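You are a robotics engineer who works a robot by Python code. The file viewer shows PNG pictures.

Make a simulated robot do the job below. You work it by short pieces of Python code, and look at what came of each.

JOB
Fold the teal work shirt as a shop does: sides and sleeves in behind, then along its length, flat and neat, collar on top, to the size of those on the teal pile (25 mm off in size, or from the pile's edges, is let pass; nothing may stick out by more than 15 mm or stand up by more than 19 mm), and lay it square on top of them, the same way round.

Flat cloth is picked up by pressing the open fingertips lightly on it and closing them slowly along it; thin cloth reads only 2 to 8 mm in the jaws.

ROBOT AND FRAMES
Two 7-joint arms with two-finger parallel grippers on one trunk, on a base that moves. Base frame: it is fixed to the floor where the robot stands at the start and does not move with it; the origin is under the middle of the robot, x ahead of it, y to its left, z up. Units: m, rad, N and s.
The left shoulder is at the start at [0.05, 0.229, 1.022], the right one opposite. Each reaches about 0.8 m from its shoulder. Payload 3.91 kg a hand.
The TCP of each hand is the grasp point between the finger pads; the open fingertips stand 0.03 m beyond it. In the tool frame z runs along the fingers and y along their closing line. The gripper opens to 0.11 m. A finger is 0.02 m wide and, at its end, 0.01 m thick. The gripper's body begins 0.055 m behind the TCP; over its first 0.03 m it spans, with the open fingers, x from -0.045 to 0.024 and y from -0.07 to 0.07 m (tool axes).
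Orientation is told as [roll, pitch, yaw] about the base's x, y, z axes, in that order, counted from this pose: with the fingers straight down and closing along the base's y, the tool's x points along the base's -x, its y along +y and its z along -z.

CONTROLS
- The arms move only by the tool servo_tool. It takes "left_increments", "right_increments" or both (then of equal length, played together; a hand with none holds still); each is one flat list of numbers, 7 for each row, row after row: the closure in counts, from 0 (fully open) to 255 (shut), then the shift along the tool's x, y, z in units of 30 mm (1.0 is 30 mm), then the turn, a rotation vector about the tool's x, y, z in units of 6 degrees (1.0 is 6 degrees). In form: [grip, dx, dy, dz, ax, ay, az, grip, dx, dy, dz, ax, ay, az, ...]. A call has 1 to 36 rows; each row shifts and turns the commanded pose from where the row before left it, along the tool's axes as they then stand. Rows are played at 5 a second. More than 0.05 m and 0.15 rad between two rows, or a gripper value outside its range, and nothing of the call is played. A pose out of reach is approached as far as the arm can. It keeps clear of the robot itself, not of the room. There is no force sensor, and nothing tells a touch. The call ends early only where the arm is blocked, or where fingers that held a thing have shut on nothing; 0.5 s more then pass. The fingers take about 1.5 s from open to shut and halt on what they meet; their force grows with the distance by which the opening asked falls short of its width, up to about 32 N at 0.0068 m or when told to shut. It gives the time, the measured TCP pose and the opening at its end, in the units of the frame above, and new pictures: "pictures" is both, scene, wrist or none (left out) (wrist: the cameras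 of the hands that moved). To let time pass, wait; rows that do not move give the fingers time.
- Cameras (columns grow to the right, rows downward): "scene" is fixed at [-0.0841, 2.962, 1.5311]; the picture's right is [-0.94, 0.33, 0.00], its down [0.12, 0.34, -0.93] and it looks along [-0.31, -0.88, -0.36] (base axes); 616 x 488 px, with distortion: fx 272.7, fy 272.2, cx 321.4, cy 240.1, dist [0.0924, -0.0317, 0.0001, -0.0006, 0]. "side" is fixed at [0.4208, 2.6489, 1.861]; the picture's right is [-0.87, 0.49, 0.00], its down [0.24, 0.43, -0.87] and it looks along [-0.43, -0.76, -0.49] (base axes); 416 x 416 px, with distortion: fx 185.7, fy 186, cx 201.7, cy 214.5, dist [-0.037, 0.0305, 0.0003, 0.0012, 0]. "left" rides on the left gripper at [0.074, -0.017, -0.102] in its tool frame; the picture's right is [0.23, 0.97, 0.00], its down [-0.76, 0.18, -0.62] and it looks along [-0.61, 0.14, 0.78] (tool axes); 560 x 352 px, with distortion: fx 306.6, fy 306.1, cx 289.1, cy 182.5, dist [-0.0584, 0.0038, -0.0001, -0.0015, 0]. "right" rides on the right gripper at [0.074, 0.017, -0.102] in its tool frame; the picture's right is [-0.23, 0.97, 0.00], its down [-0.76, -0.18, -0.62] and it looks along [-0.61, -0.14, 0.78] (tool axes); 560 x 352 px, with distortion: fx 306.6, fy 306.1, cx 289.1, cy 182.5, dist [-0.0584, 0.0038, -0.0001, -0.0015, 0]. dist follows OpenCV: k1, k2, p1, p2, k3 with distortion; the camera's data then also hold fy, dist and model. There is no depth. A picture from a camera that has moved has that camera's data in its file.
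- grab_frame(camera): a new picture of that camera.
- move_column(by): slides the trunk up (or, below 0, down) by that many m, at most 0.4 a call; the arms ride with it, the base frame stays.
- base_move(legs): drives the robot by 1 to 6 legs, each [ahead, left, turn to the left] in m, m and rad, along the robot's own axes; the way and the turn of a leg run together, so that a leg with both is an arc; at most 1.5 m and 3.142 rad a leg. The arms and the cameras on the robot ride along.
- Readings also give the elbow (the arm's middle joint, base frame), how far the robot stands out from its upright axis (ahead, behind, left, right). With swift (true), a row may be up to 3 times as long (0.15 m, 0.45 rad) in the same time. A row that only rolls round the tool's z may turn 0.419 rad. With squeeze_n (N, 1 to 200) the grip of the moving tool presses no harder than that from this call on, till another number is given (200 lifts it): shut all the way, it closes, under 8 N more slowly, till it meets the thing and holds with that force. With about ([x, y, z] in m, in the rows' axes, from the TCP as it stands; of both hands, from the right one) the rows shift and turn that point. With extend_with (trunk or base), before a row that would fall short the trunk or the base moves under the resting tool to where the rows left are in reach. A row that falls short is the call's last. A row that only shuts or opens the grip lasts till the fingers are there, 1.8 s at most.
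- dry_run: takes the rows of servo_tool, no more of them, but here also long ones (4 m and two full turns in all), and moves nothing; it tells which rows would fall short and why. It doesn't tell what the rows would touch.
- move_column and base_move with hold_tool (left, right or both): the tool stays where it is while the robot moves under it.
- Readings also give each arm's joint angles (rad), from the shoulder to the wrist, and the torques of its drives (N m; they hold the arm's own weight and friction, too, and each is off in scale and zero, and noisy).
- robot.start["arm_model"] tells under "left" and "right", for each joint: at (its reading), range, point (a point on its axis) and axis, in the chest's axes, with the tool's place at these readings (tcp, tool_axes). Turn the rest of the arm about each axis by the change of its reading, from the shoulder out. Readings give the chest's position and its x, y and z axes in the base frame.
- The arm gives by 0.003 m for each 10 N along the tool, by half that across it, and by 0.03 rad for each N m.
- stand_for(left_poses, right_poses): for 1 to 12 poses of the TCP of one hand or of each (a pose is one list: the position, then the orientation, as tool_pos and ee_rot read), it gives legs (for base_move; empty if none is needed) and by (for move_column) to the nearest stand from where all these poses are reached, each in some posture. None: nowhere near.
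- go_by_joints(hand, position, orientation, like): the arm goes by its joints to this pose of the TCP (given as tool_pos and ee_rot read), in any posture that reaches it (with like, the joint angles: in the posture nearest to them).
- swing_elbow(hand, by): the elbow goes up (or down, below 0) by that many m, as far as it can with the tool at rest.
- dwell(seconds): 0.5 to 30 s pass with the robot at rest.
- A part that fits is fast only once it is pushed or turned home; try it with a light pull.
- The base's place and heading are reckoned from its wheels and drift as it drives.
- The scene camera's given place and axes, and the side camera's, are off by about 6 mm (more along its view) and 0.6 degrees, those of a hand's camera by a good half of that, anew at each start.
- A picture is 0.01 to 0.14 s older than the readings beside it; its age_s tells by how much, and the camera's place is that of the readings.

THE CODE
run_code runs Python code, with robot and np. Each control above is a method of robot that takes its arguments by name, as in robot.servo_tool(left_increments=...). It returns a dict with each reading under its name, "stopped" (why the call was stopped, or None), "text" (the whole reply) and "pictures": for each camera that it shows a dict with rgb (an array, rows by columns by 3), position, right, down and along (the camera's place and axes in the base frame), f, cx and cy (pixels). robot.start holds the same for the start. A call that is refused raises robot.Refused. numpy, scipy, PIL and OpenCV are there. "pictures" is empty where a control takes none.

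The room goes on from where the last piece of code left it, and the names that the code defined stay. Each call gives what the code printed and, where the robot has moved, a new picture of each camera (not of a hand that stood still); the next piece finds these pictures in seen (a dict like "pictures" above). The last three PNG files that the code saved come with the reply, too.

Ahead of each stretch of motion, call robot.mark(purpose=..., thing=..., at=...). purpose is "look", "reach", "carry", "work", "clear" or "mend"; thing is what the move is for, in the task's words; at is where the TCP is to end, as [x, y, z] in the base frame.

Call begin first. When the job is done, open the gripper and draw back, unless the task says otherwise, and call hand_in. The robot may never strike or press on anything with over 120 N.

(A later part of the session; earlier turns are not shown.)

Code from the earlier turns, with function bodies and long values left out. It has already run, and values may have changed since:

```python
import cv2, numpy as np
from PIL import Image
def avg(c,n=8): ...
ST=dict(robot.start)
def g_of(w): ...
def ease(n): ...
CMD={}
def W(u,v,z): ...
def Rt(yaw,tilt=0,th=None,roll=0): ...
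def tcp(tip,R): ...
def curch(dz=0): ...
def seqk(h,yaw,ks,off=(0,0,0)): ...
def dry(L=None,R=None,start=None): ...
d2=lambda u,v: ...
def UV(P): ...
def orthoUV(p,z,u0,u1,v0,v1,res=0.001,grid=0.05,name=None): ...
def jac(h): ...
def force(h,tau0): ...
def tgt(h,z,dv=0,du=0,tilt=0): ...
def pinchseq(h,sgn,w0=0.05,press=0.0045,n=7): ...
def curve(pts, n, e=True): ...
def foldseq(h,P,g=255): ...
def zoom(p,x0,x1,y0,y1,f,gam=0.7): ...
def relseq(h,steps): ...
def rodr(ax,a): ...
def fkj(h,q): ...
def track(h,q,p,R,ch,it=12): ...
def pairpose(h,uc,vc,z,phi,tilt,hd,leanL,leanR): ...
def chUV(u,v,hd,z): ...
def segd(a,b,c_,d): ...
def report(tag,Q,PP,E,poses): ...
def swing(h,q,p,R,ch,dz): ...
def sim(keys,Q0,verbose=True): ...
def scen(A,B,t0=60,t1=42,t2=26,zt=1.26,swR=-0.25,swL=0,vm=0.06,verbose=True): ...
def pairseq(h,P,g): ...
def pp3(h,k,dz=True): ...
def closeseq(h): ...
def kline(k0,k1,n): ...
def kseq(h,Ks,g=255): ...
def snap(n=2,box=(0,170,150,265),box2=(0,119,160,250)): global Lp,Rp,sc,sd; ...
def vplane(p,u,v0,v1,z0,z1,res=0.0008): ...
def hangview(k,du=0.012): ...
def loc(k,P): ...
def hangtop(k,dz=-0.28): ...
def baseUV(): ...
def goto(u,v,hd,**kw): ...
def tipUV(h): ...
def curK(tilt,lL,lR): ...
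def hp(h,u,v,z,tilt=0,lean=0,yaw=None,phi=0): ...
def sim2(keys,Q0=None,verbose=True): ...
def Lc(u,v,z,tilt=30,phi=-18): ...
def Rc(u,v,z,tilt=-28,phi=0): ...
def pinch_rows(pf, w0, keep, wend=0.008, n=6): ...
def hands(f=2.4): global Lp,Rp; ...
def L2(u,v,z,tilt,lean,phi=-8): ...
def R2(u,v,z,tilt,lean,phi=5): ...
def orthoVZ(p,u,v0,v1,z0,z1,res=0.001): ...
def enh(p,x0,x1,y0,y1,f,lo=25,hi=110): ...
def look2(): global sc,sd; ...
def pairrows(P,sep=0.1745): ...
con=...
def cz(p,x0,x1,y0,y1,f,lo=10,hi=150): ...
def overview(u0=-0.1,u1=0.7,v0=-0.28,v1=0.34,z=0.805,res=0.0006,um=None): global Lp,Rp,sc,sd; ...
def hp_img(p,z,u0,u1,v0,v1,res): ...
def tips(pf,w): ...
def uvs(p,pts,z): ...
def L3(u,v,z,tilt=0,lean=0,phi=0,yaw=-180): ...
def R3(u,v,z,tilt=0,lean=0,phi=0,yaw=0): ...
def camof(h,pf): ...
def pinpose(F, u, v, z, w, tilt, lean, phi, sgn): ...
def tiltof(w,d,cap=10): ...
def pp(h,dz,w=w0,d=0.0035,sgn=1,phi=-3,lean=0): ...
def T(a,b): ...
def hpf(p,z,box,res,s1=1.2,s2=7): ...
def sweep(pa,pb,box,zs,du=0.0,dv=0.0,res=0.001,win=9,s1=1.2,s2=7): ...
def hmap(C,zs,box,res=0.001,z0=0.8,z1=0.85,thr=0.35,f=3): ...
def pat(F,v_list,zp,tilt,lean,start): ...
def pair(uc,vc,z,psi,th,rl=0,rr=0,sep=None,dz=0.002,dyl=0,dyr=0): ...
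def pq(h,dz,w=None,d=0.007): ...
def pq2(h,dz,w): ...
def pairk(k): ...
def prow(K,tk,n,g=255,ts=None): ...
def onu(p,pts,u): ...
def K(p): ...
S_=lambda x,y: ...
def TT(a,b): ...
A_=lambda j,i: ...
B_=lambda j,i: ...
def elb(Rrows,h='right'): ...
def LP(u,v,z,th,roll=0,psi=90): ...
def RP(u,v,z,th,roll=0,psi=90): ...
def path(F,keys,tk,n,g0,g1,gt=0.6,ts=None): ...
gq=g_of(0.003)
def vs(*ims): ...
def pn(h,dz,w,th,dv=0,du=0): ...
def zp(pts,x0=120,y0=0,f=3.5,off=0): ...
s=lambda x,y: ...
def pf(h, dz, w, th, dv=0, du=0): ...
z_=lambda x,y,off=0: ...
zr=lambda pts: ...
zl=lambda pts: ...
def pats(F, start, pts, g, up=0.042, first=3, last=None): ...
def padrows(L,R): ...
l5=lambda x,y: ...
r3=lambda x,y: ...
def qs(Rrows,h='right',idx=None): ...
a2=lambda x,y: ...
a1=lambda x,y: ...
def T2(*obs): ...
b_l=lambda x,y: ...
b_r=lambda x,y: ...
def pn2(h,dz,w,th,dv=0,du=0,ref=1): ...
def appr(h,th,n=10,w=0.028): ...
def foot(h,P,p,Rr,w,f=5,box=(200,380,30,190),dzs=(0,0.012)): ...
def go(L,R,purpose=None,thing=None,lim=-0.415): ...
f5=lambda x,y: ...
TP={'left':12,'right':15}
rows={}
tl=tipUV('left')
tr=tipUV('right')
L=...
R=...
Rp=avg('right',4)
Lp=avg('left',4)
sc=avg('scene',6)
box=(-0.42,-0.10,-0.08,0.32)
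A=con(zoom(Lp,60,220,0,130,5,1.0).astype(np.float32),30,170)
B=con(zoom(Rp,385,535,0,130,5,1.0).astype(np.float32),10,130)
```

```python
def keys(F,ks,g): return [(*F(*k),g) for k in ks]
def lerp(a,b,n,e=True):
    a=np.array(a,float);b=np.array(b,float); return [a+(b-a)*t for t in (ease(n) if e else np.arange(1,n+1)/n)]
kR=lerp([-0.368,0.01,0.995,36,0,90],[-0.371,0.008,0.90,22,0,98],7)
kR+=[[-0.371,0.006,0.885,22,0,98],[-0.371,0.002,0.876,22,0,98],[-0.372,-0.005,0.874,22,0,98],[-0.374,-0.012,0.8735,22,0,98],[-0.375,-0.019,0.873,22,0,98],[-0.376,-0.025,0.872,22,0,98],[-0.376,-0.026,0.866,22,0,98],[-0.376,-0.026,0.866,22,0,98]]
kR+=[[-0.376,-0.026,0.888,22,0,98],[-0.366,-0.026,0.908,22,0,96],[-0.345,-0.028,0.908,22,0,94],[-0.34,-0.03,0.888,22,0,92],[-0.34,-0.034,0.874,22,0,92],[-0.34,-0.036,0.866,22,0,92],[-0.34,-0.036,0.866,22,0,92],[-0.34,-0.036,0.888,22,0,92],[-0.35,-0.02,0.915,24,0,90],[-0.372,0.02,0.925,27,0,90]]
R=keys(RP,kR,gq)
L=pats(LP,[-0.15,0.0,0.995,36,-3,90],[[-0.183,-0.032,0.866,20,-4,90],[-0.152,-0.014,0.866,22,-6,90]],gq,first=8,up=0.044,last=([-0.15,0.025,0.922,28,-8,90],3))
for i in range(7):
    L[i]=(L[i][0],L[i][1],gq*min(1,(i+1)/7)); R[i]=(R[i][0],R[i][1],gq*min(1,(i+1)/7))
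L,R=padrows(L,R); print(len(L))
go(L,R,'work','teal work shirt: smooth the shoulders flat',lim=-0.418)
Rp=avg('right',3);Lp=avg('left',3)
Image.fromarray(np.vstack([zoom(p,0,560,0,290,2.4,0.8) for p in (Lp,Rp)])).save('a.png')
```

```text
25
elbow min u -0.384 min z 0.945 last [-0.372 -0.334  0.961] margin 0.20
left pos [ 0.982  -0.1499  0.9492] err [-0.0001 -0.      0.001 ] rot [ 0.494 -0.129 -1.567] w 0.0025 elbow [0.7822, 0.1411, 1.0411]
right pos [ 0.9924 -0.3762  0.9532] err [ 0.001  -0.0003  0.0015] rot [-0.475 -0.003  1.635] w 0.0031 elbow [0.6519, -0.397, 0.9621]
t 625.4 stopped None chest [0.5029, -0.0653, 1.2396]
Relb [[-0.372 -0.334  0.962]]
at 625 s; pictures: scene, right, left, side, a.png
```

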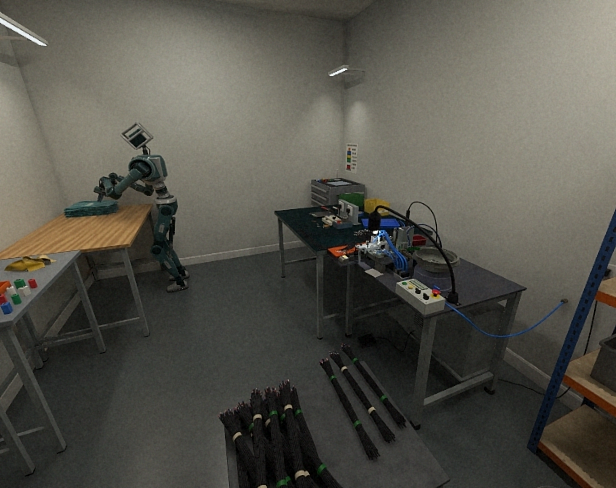

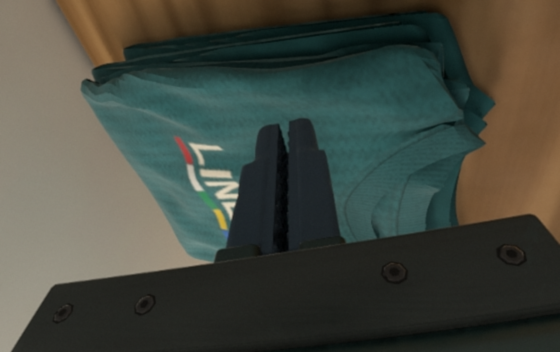

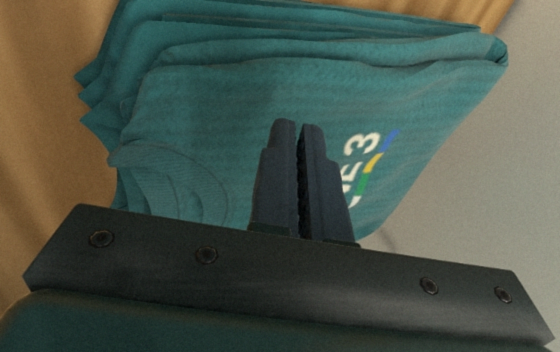

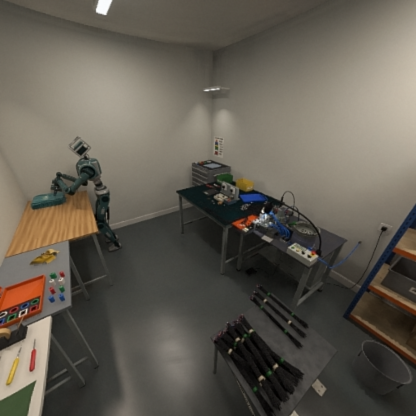

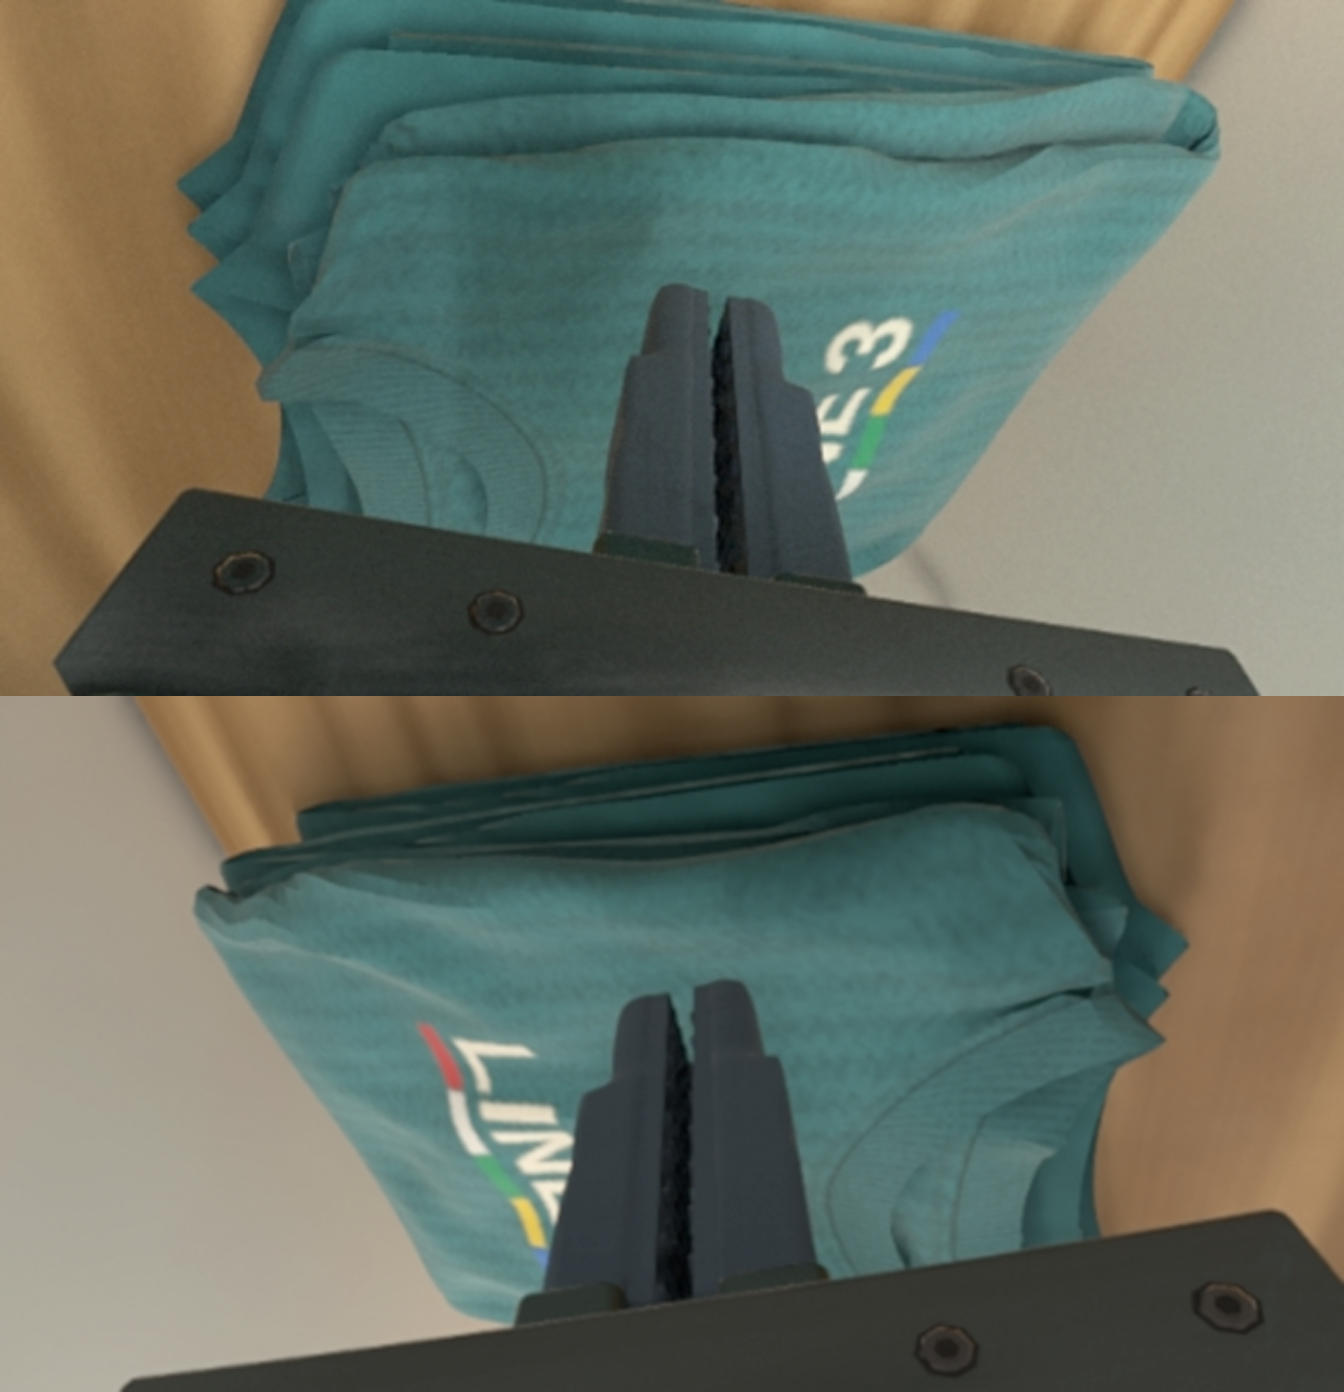

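```python
for z in (0.873,0.881):
    print('L',z,uvs(Lp,zl([(370,162),(520,155),(650,138),(800,145),(930,163),(1050,146),(1200,152),(340,190),(290,335),(258,385)]),z))
    print('R',z,uvs(Rp,zr([(1000,808),(900,812),(750,848),(600,860),(450,860),(310,873),(205,890),(1060,890),(1112,975),(1165,1040)]),z+0.002))
print('L hem',uvs(Lp,zl([(400,118),(600,93),(850,100),(1000,95),(1140,78),(1200,90),(290,245)]),0.862))
print('R hem',uvs(Rp,zr([(1060,800),(800,830),(600,842),(1128,905)]),0.865))
```

```text
L 0.873 [[-0.141, -0.028], [-0.14, 0.003], [-0.136, 0.034], [-0.137, 0.078], [-0.142, 0.129], [-0.136, 0.181], [-0.135, 0.276], [-0.147, -0.034], [-0.184, -0.049], [-0.198, -0.058]]
R 0.873 [[-0.395, -0.029], [-0.395, -0.009], [-0.389, 0.028], [-0.389, 0.073], [-0.392, 0.129], [-0.392, 0.2], [-0.39, 0.276], [-0.377, -0.041], [-0.358, -0.053], [-0.342, -0.065]]
L 0.881 [[-0.136, -0.029], [-0.135, 0.0], [-0.132, 0.029], [-0.133, 0.071], [-0.138, 0.119], [-0.131, 0.168], [-0.131, 0.259], [-0.142, -0.035], [-0.177, -0.049], [-0.191, -0.057]]
R 0.881 [[-0.397, -0.03], [-0.398, -0.011], [-0.392, 0.024], [-0.392, 0.066], [-0.395, 0.12], [-0.395, 0.188], [-0.393, 0.259], [-0.381, -0.042], [-0.362, -0.053], [-0.347, -0.065]]
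L hem [[-0.137, -0.02], [-0.13, 0.025], [-0.129, 0.099], [-0.125, 0.158], [-0.114, 0.225], [-0.116, 0.268], [-0.167, -0.045]]
R hem [[-0.392, -0.039], [-0.39, 0.019], [-0.39, 0.079], [-0.369, -0.054]]
at 625 s; pictures: none, as the robot has not moved
```

```python
def pats2(F,start,pts,offs,g,up=0.046,first=2,last=None):
    rows=[]; cur=np.array(start,float); dz=np.zeros(6); dz[2]=1
    for i,(p,o) in enumerate(zip(pts,offs)):
        p=np.array(p,float); o6=np.r_[o,0,0,0,0]; p0=p+o6
        if i==0: rows+=lerp(cur,p0+dz*up,first) if first else []
        else: rows+=[cur+dz*up*0.55,cur+(p0-cur)*0.25+dz*up*1.02,cur+(p0-cur)*0.85+dz*up*1.02]
        rows+=[p0+dz*0.026,p+o6*0.9+dz*0.013,p+o6*0.45+dz*0.009,p+o6*0.05+dz*0.006,p,p]
        cur=p
    if last is not None:
        rows+=[cur+dz*up*0.55]; rows+=lerp(cur+dz*up,last[0],last[1],False)
    return keys(F,rows,g)
L=pats2(LP,[-0.15,0.025,0.922,28,-8,90],[[-0.148,0.05,0.867,30,-10,90],[-0.149,0.098,0.868,34,-12,90],[-0.149,0.145,0.868,36,-12,90]],[(-0.012,0)]*3,gq,last=([-0.13,0.13,0.93,36,-14,90],2))
R=pats2(RP,[-0.372,0.02,0.925,27,0,90],[[-0.378,0.05,0.867,28,0,90],[-0.378,0.098,0.868,32,0,90],[-0.38,0.145,0.868,36,0,90]],[(0.004,0)]*3,gq,last=([-0.378,0.19,0.922,40,0,90],2))
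print(len(L),len(R))
go(L,R,'work','teal work shirt: smooth the sides flat')
Rp=avg('right',3);Lp=avg('left',3)
Image.fromarray(np.vstack([zoom(p,0,560,0,290,2.4,0.8) for p in (Lp,Rp)])).save('a.png')
```

```text
29 29
elbow min u -0.370 min z 0.958 last [-0.35  -0.237  1.002] margin 0.33
left pos [ 1.0819 -0.1203  0.9542] err [-0.0004  0.0002  0.0007] rot [ 0.646 -0.198 -1.654] w 0.0025 elbow [0.7991, 0.162, 1.061]
right pos [ 1.1569 -0.3723  0.9471] err [ 0.0011 -0.0006  0.0021] rot [-0.698  0.002  1.636] w 0.0031 elbow [0.7481, -0.3721, 1.004]
t 631.6 stopped None chest [0.5029, -0.0654, 1.239]
Relb [[-0.353 -0.236  1.004]]
at 632 s; pictures: scene, right, left, side, a.png
```

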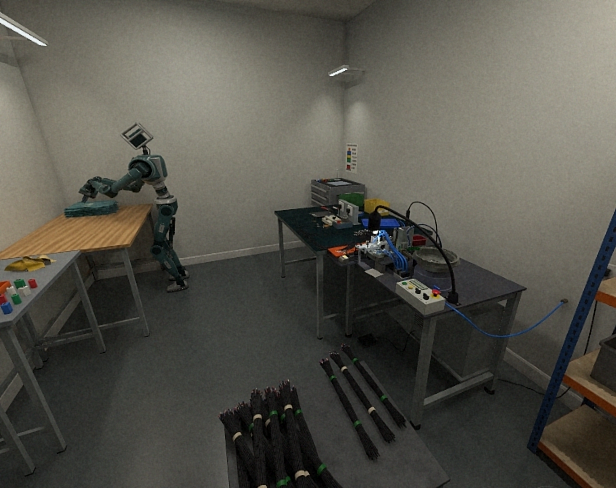

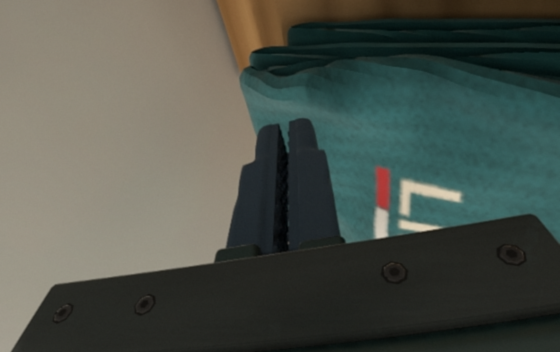

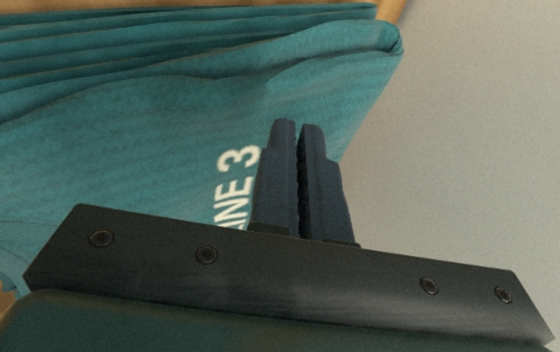

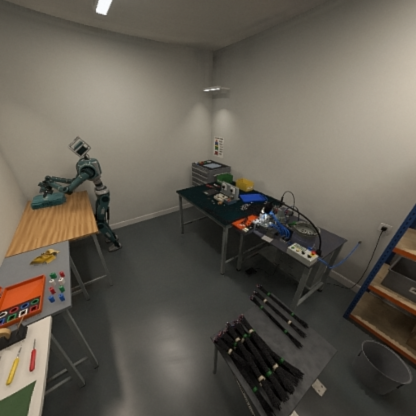

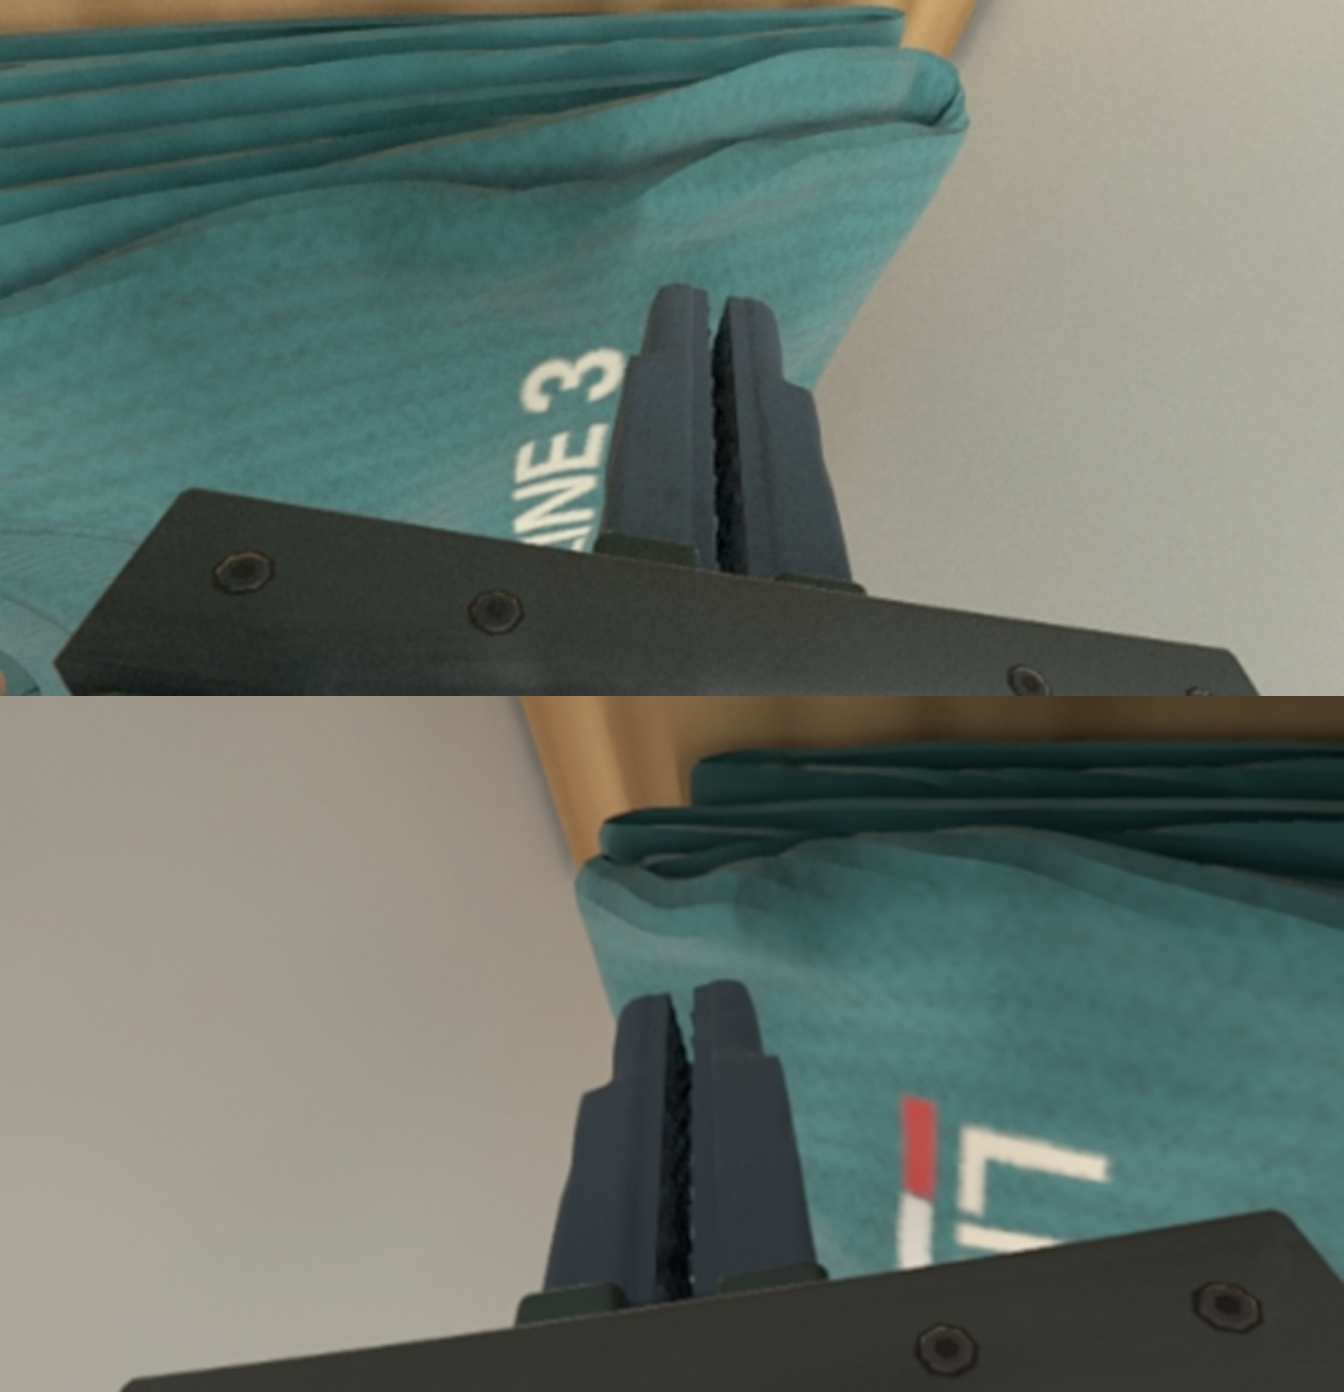

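```python
for z in (0.872,0.88): print(z,uvs(Rp,zr([(578,885),(600,855),(615,1020),(670,880),(800,845)]),z),uvs(Lp,zl([(966,120),(900,240),(820,385)]),z))
R=pats(RP,[-0.378,0.19,0.922,40,0,90],[[-0.378,0.192,0.868,41,0,90],[-0.378,0.234,0.868,43,0,90],[-0.38,0.274,0.867,45,0,90],[-0.342,0.273,0.868,45,0,90],[-0.304,0.272,0.868,45,0,90]],gq,first=0,up=0.048,last=([-0.28,0.272,0.92,45,0,90],2))
print(len(R))
go(None,R,'work','teal work shirt: pat the fold flat')
Rp=avg('right',3);Lp=avg('left',3)
Image.fromarray(np.vstack([zoom(p,0,560,0,290,2.4,0.8) for p in (Lp,Rp)])).save('a.png')
```

```text
0.872 [[-0.381, 0.284], [-0.391, 0.269], [-0.33, 0.288], [-0.385, 0.242], [-0.396, 0.197]] [[-0.138, 0.287], [-0.192, 0.286], [-0.283, 0.286]]
0.88 [[-0.385, 0.273], [-0.395, 0.259], [-0.337, 0.277], [-0.389, 0.234], [-0.399, 0.191]] [[-0.131, 0.273], [-0.182, 0.273], [-0.268, 0.272]]
35
elbow min u -0.350 min z 0.992 last [-0.289 -0.182  1.038] margin 0.48
right pos [ 1.231  -0.2689  0.9435] err [0.0013 0.     0.0023] rot [-0.789 -0.004  1.633] w 0.0031 elbow [0.7988, -0.305, 1.0401]
t 639.0 stopped None chest [0.5029, -0.0652, 1.2395]
Relb [[-0.289 -0.181  1.04 ]]
at 639 s; pictures: scene, right, side, a.png
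```

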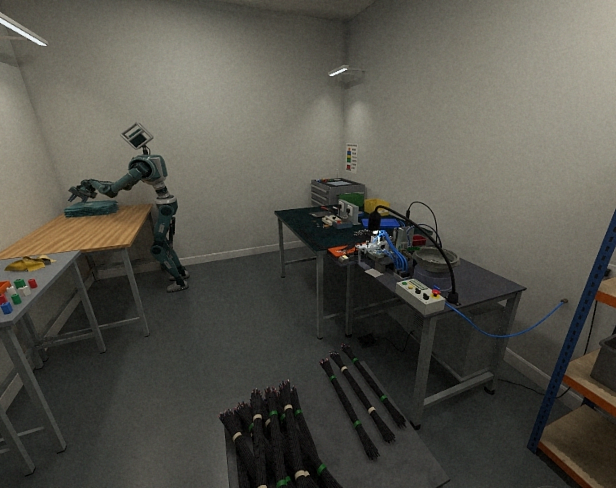

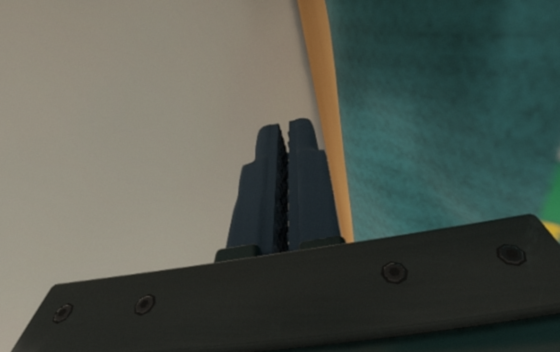

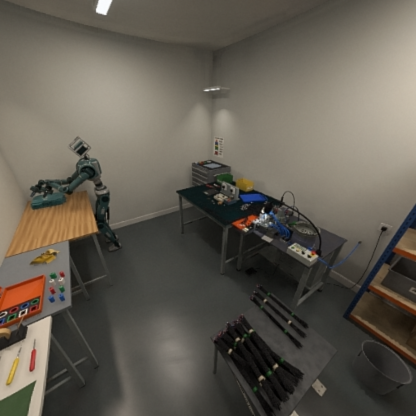

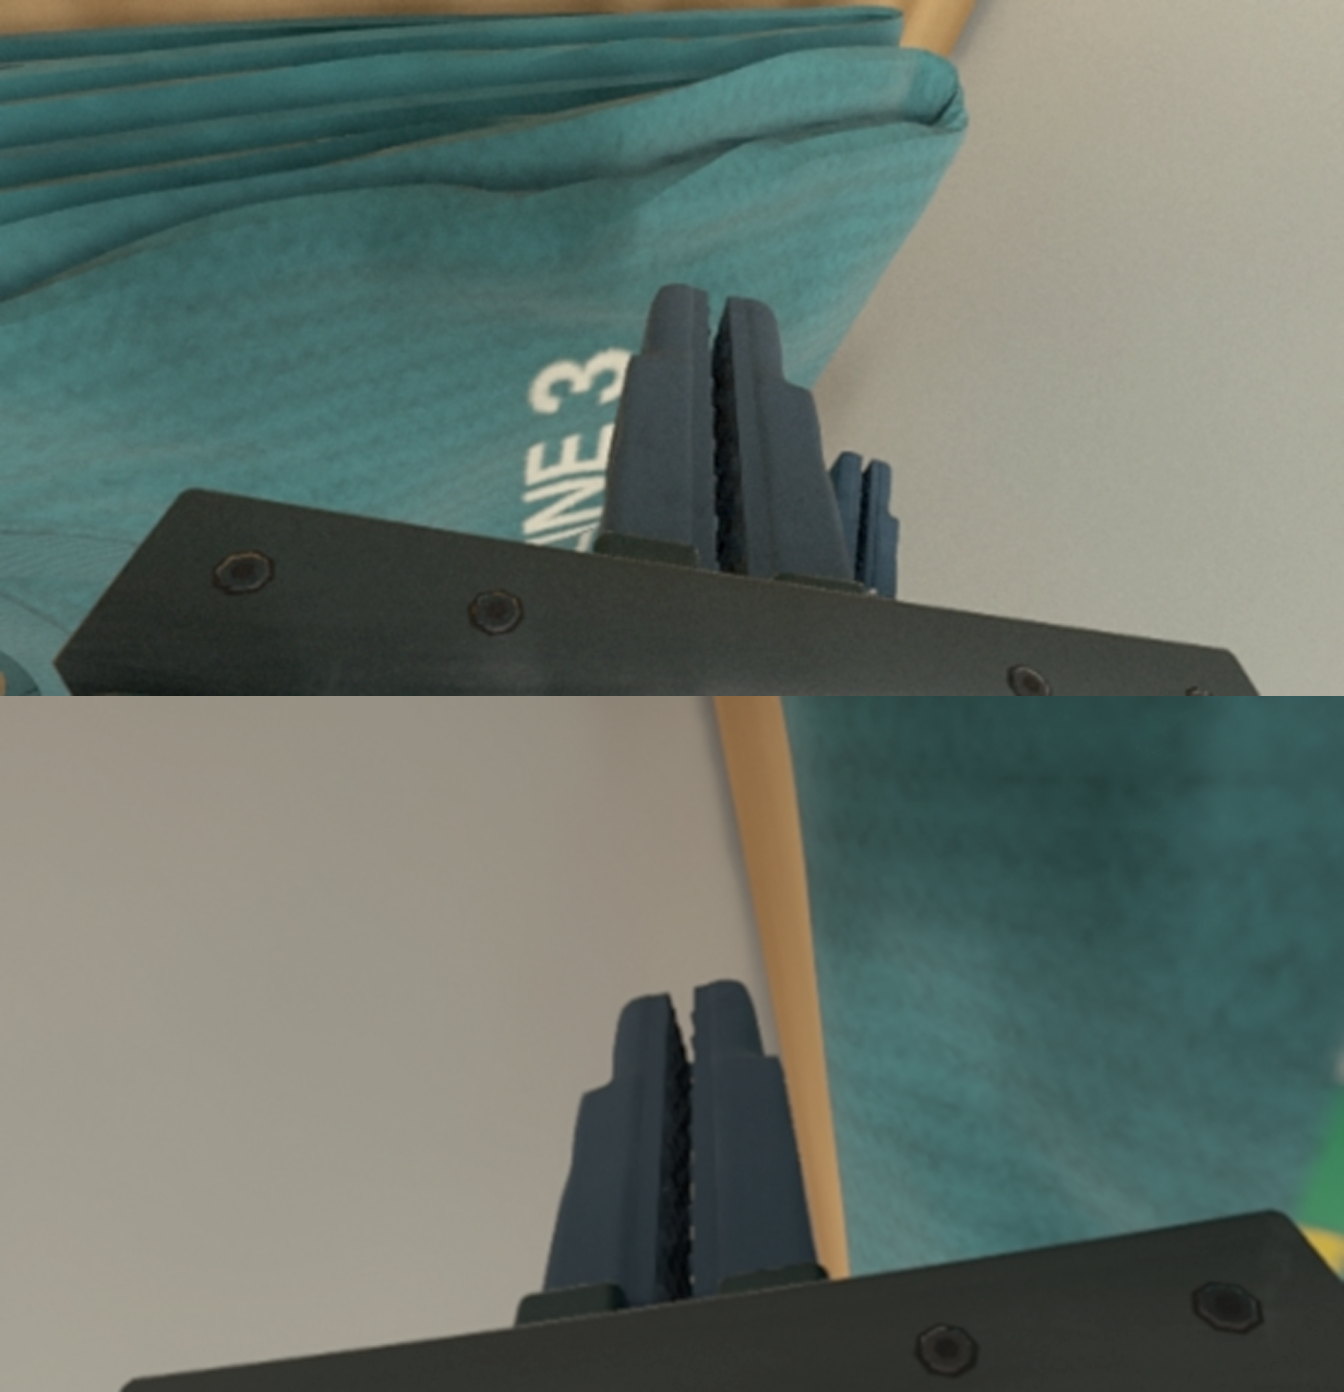

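```python
print('face',uvs(Lp,zl([(200,222),(400,182),(520,192),(640,185),(745,143),(900,122),(950,128)]),0.875))
print('tube',uvs(Lp,zl([(400,150),(600,105),(700,80),(800,52),(900,48),(950,62)]),0.862))
print('pile',uvs(Lp,zl([(300,150),(600,88)]),0.847),UV(np.array(Lp['position'])))
print(ST['left_joint angles'])
for th,psi in [(55,65),(60,65),(60,72),(65,68)]:
    k=lerp([-0.13,0.13,0.93,36,-14,90],[-0.085,0.215,0.90,th,0,psi],8)+[[-0.092,0.22,0.865,th,0,psi],[-0.116,0.22,0.865,th,0,psi],[-0.095,0.24,0.865,th,0,psi],[-0.095,0.258,0.865,th,0,psi],[-0.116,0.258,0.865,th,0,psi]]
    L=keys(LP,k,gq); print(th,psi,dry(L,None,start=CMD)[:330]); print(qs(L,'left')[-1])
```

```text
face [[-0.128, 0.052], [-0.127, 0.09], [-0.135, 0.117], [-0.139, 0.151], [-0.131, 0.183], [-0.132, 0.247], [-0.138, 0.276]]
tube [[-0.128, 0.094], [-0.123, 0.144], [-0.12, 0.173], [-0.114, 0.206], [-0.115, 0.248], [-0.121, 0.277]]
pile [[-0.135, 0.076], [-0.128, 0.153]] [[-0.0267  0.0506  1.0098]]
[0.93, 0.014, -1.093, 1.292, 0.394, -1.227, -0.548]
55 65 every row is in reach
(array([ 1.05, -0.21, -1.24,  0.37,  0.52, -0.33, -1.04]), array([ 0.107, -0.145,  1.097]), np.float64(0.19))
60 65 every row is in reach
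(array([ 1.01, -0.17, -1.23,  0.43,  0.23, -0.26, -0.77]), array([ 0.118, -0.15 ,  1.084]), np.float64(0.23))
60 72 every row is in reach
(array([ 1.  , -0.23, -1.19,  0.39, -0.06, -0.36, -0.48]), array([ 0.1  , -0.155,  1.085]), np.float64(0.17))
65 68 every row is in reach
(array([ 0.94, -0.2 , -1.09,  0.42, -0.33, -0.25, -0.36]), array([ 0.111, -0.16 ,  1.07 ]), np.float64(0.2))
at 639 s; pictures: scene, side
```

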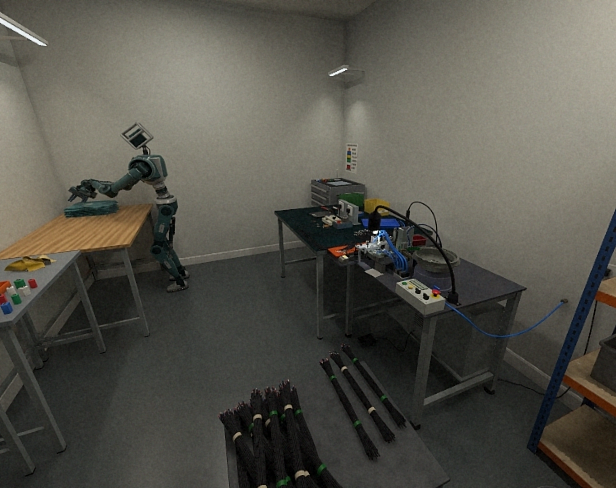

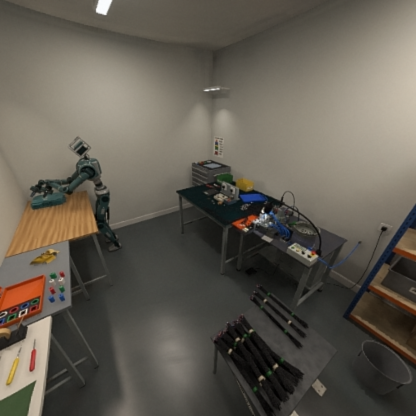

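```python
L=path(LP,[[-0.13,0.13,0.93,36,-14,90],[-0.09,0.19,0.912,48,-5,74],[-0.088,0.228,0.867,55,0,65]],[0,0.55,1],10,gq,gq)
go(L,None,'reach','teal work shirt: bulging side fold')
Rp=avg('right',3);Lp=avg('left',3)
Image.fromarray(np.vstack([zoom(p,0,560,0,290,2.4,0.8) for p in (Lp,Rp)])).save('a.png')
tauL=np.array(ST['left_joint torques']); print(tipUV('left'))
```

```text
left pos [ 1.1721 -0.0696  0.8848] err [-0.      0.0001  0.0006] rot [ 0.96   0.002 -1.939] w 0.0025 elbow [0.7969, 0.1691, 1.0589]
t 641.4 stopped None chest [0.5031, -0.0654, 1.2395]
Relb [[-0.289 -0.181  1.04 ]]
[-0.0877  0.228   0.8676]
at 641 s; pictures: scene, left, side, a.png
```

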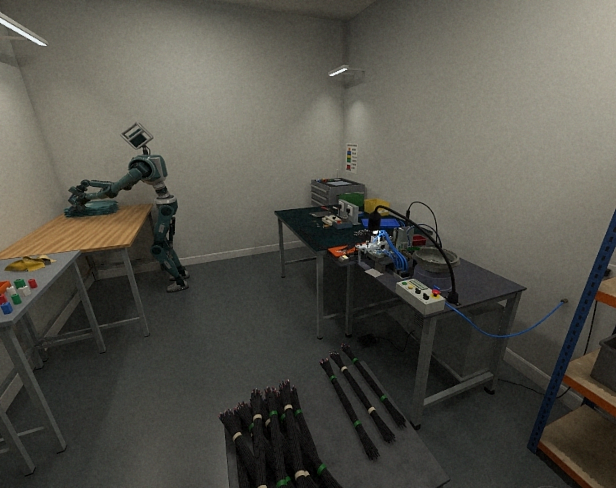

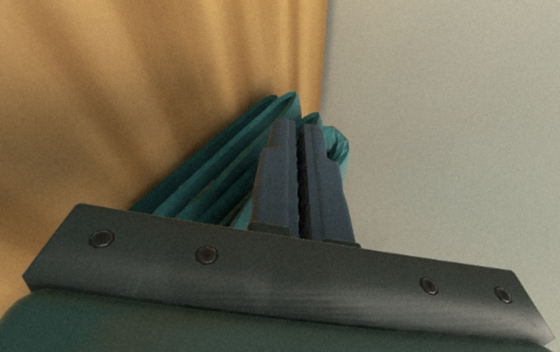

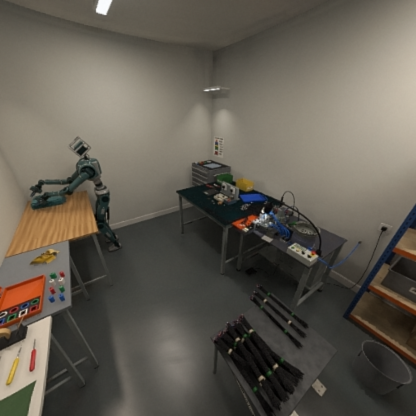

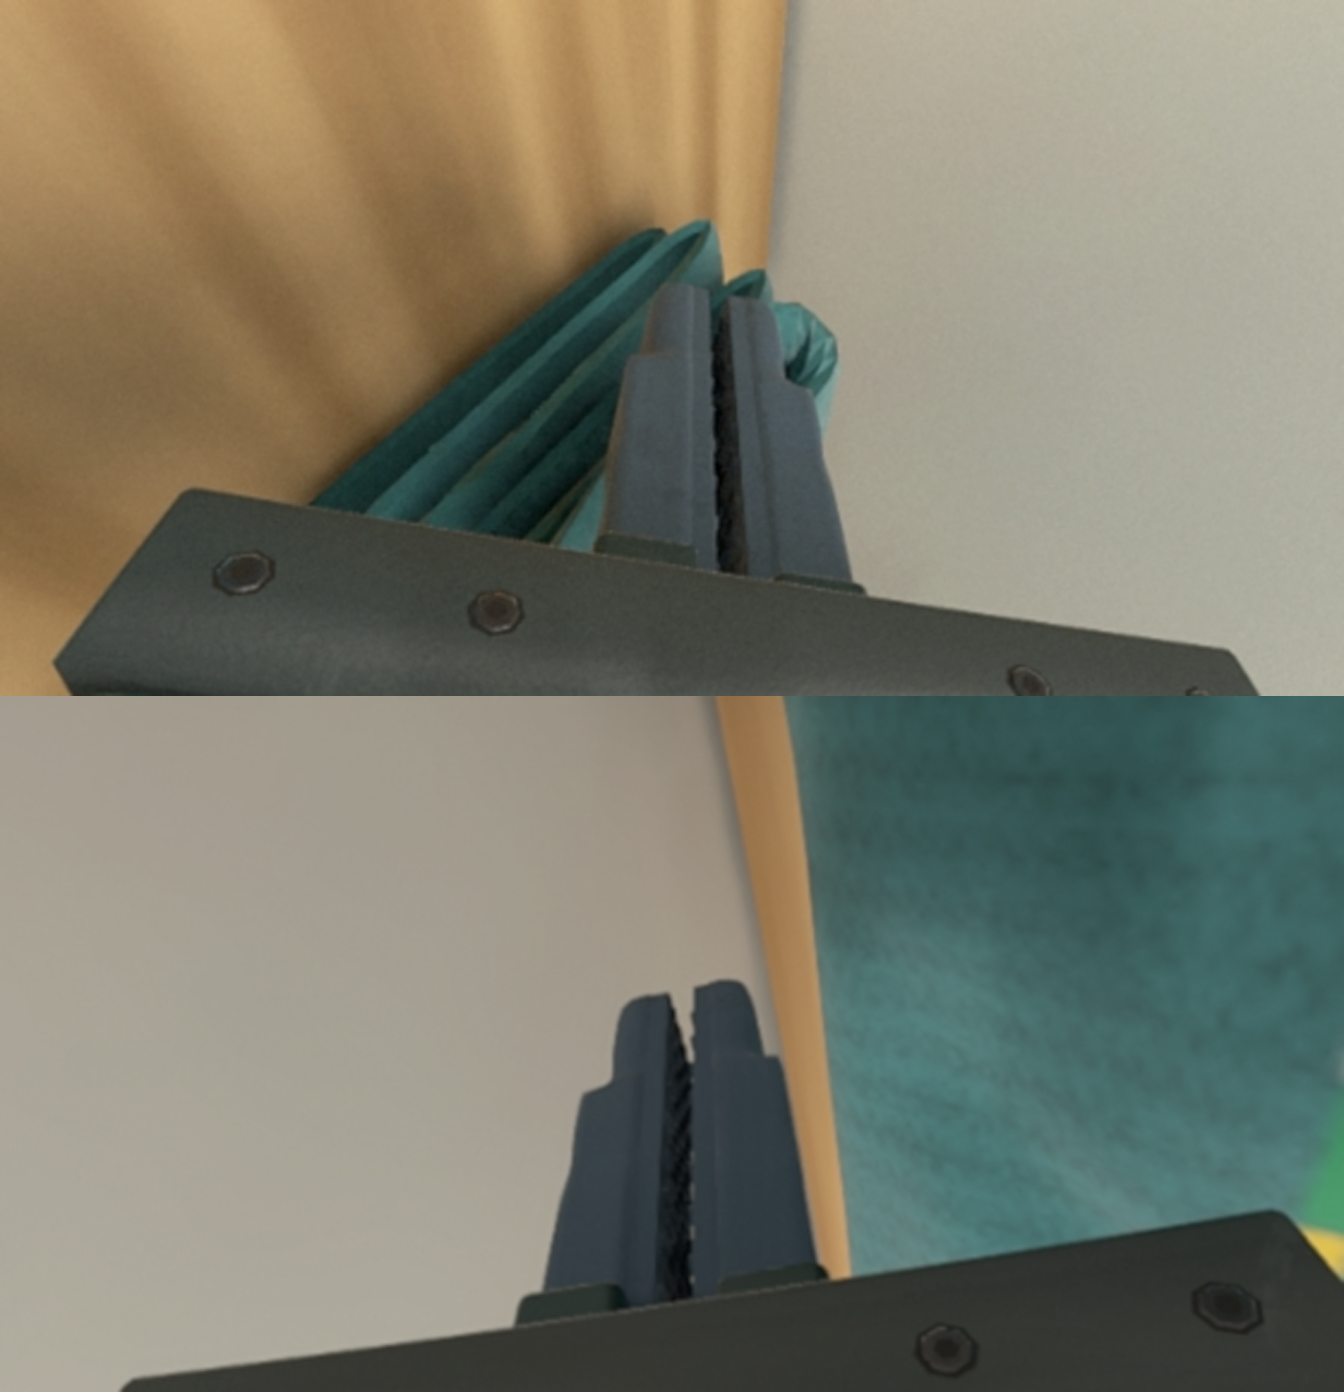

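```python
Lq=Lp;Rq=Rp
L=keys(LP,lerp([-0.088,0.228,0.867,55,0,65],[-0.102,0.229,0.8635,55,0,65],2,False)+lerp([-0.102,0.229,0.8635,55,0,65],[-0.118,0.229,0.8635,55,0,65],4,False),gq)
go(L,None,'work','teal work shirt: tuck in the side fold')
Rp=avg('right',3);Lp=avg('left',3)
Image.fromarray(np.vstack([con(zoom(p,200,400,70,240,4.5,1.0).astype(np.float32),10,190) for p in (Lq,Lp)])).save('a.png')
print(force('left',tauL),tipUV('left'))
```

```text
left pos [ 1.1751 -0.0994  0.8816] err [0.0001 0.0002 0.0009] rot [ 0.96   0.002 -1.939] w 0.0025 elbow [0.8002, 0.1339, 1.0658]
t 642.9 stopped None chest [0.503, -0.0653, 1.2395]
Relb [[-0.289 -0.181  1.04 ]]
[ 1.2764  0.6348 -0.1613] [-0.1176  0.2292  0.8644]
at 644 s; pictures: scene, left, side, a.png
```

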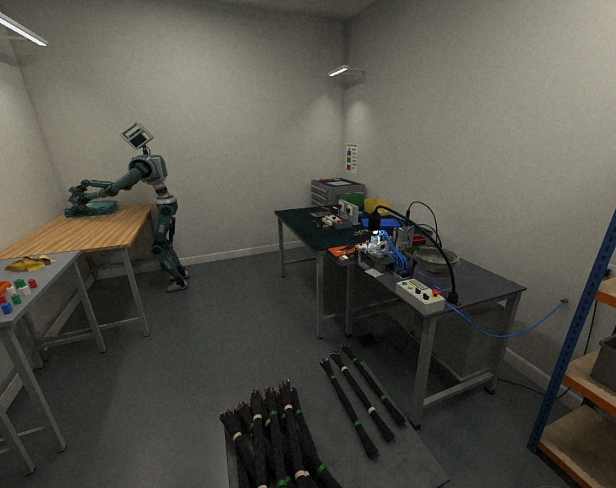

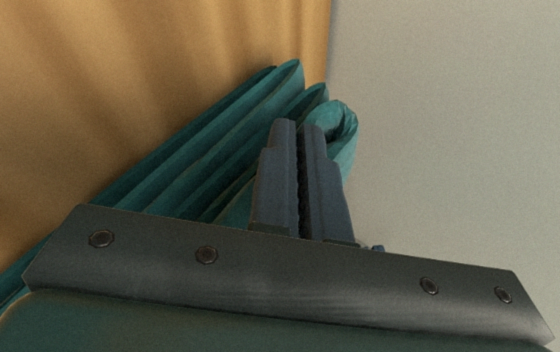

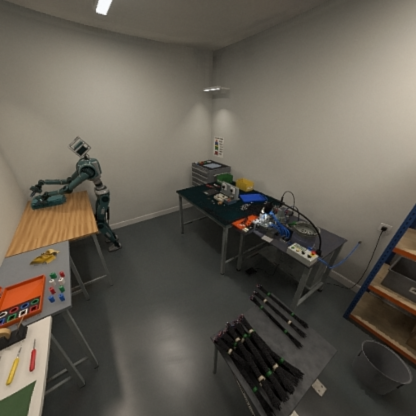

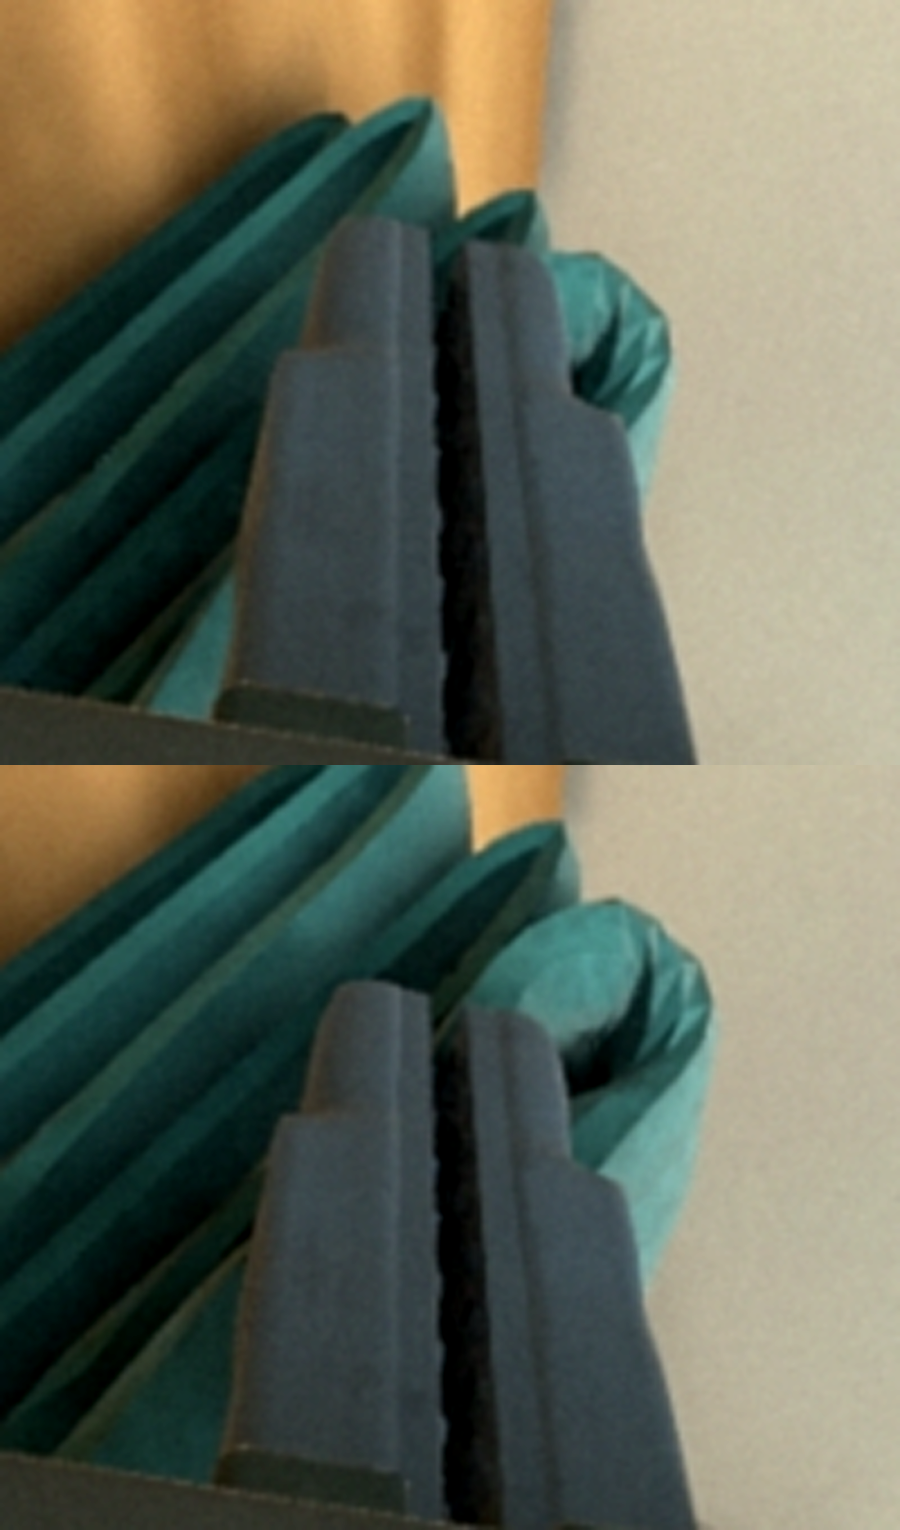

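```python
k=lerp([-0.118,0.229,0.8635,55,0,65],[-0.116,0.264,0.8645,56,0,65],6,False)+[[-0.116,0.264,0.8645,56,0,65],[-0.104,0.262,0.865,56,0,65],[-0.088,0.255,0.872,55,0,65]]
L=keys(LP,k,gq)+path(LP,[[-0.088,0.255,0.872,55,0,65],[-0.085,0.2,0.915,46,-6,76],[-0.11,0.11,0.96,36,-10,90]],[0,0.45,1],9,gq,g_of(0.08))
go(L,None,'work','teal work shirt: tuck in the side fold')
Rp=avg('right',3);Lp=avg('left',4)
Image.fromarray(zoom(Lp,0,560,0,290,2.4,0.8)).save('a.png')
print(UV(np.array(Lp['position'])))
```

```text
left pos [ 1.0605 -0.1032  0.9852] err [-0.0004  0.0006  0.0013] rot [ 0.641 -0.147 -1.611] w 0.0802 elbow [0.806, 0.1809, 1.073]
t 647.5 stopped None chest [0.5029, -0.0655, 1.2389]
Relb [[-0.289 -0.181  1.039]]
[[-0.0135  0.0261  1.0454]]
at 647 s; pictures: scene, left, side, a.png
```

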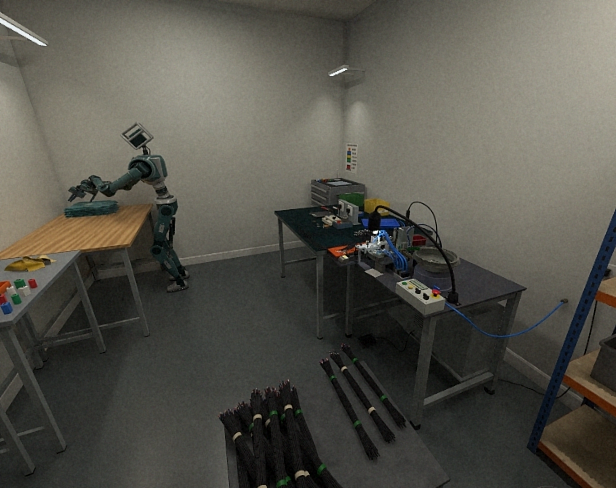

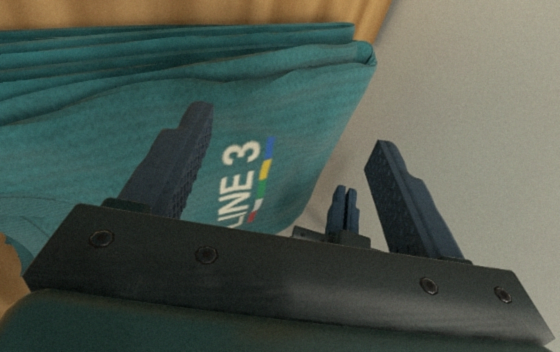

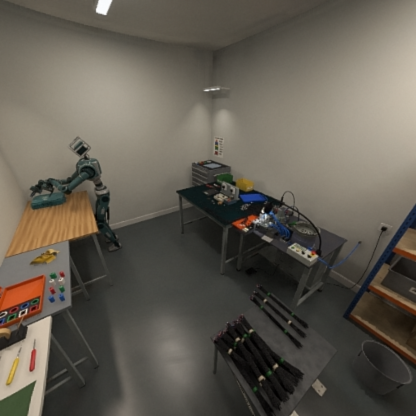

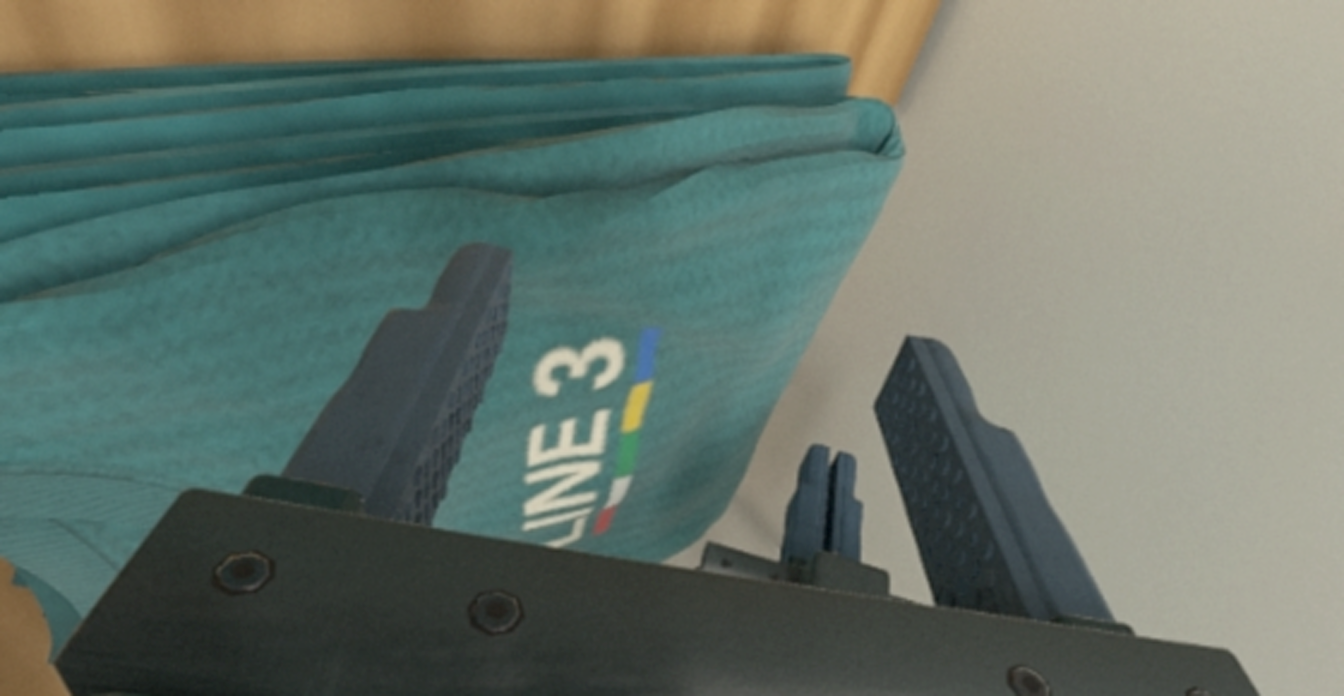

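```python
for z in (0.872,0.878): print('face',z,uvs(Lp,zl([(100,278),(300,203),(450,187),(545,197),(640,186),(705,167),(850,150),(895,155)]),z))
for z in (0.86,0.866): print('tube',z,uvs(Lp,zl([(100,215),(400,170),(560,142),(660,122),(760,106),(830,105),(880,100)]),z))
Image.fromarray(con(zoom(Lp,190,390,10,110,6.5,1.0).astype(np.float32),30,170)).save('a.png')
```

```text
face 0.872 [[-0.141, 0.009], [-0.129, 0.055], [-0.131, 0.093], [-0.138, 0.122], [-0.139, 0.156], [-0.135, 0.181], [-0.136, 0.251], [-0.141, 0.281]]
face 0.878 [[-0.137, 0.01], [-0.125, 0.054], [-0.126, 0.091], [-0.134, 0.119], [-0.135, 0.151], [-0.131, 0.176], [-0.131, 0.244], [-0.136, 0.272]]
tube 0.86 [[-0.133, 0.013], [-0.131, 0.084], [-0.128, 0.132], [-0.124, 0.168], [-0.122, 0.209], [-0.123, 0.245], [-0.123, 0.273]]
tube 0.866 [[-0.129, 0.013], [-0.127, 0.082], [-0.124, 0.129], [-0.121, 0.163], [-0.118, 0.203], [-0.12, 0.238], [-0.119, 0.265]]
at 647 s; pictures: a.png
```

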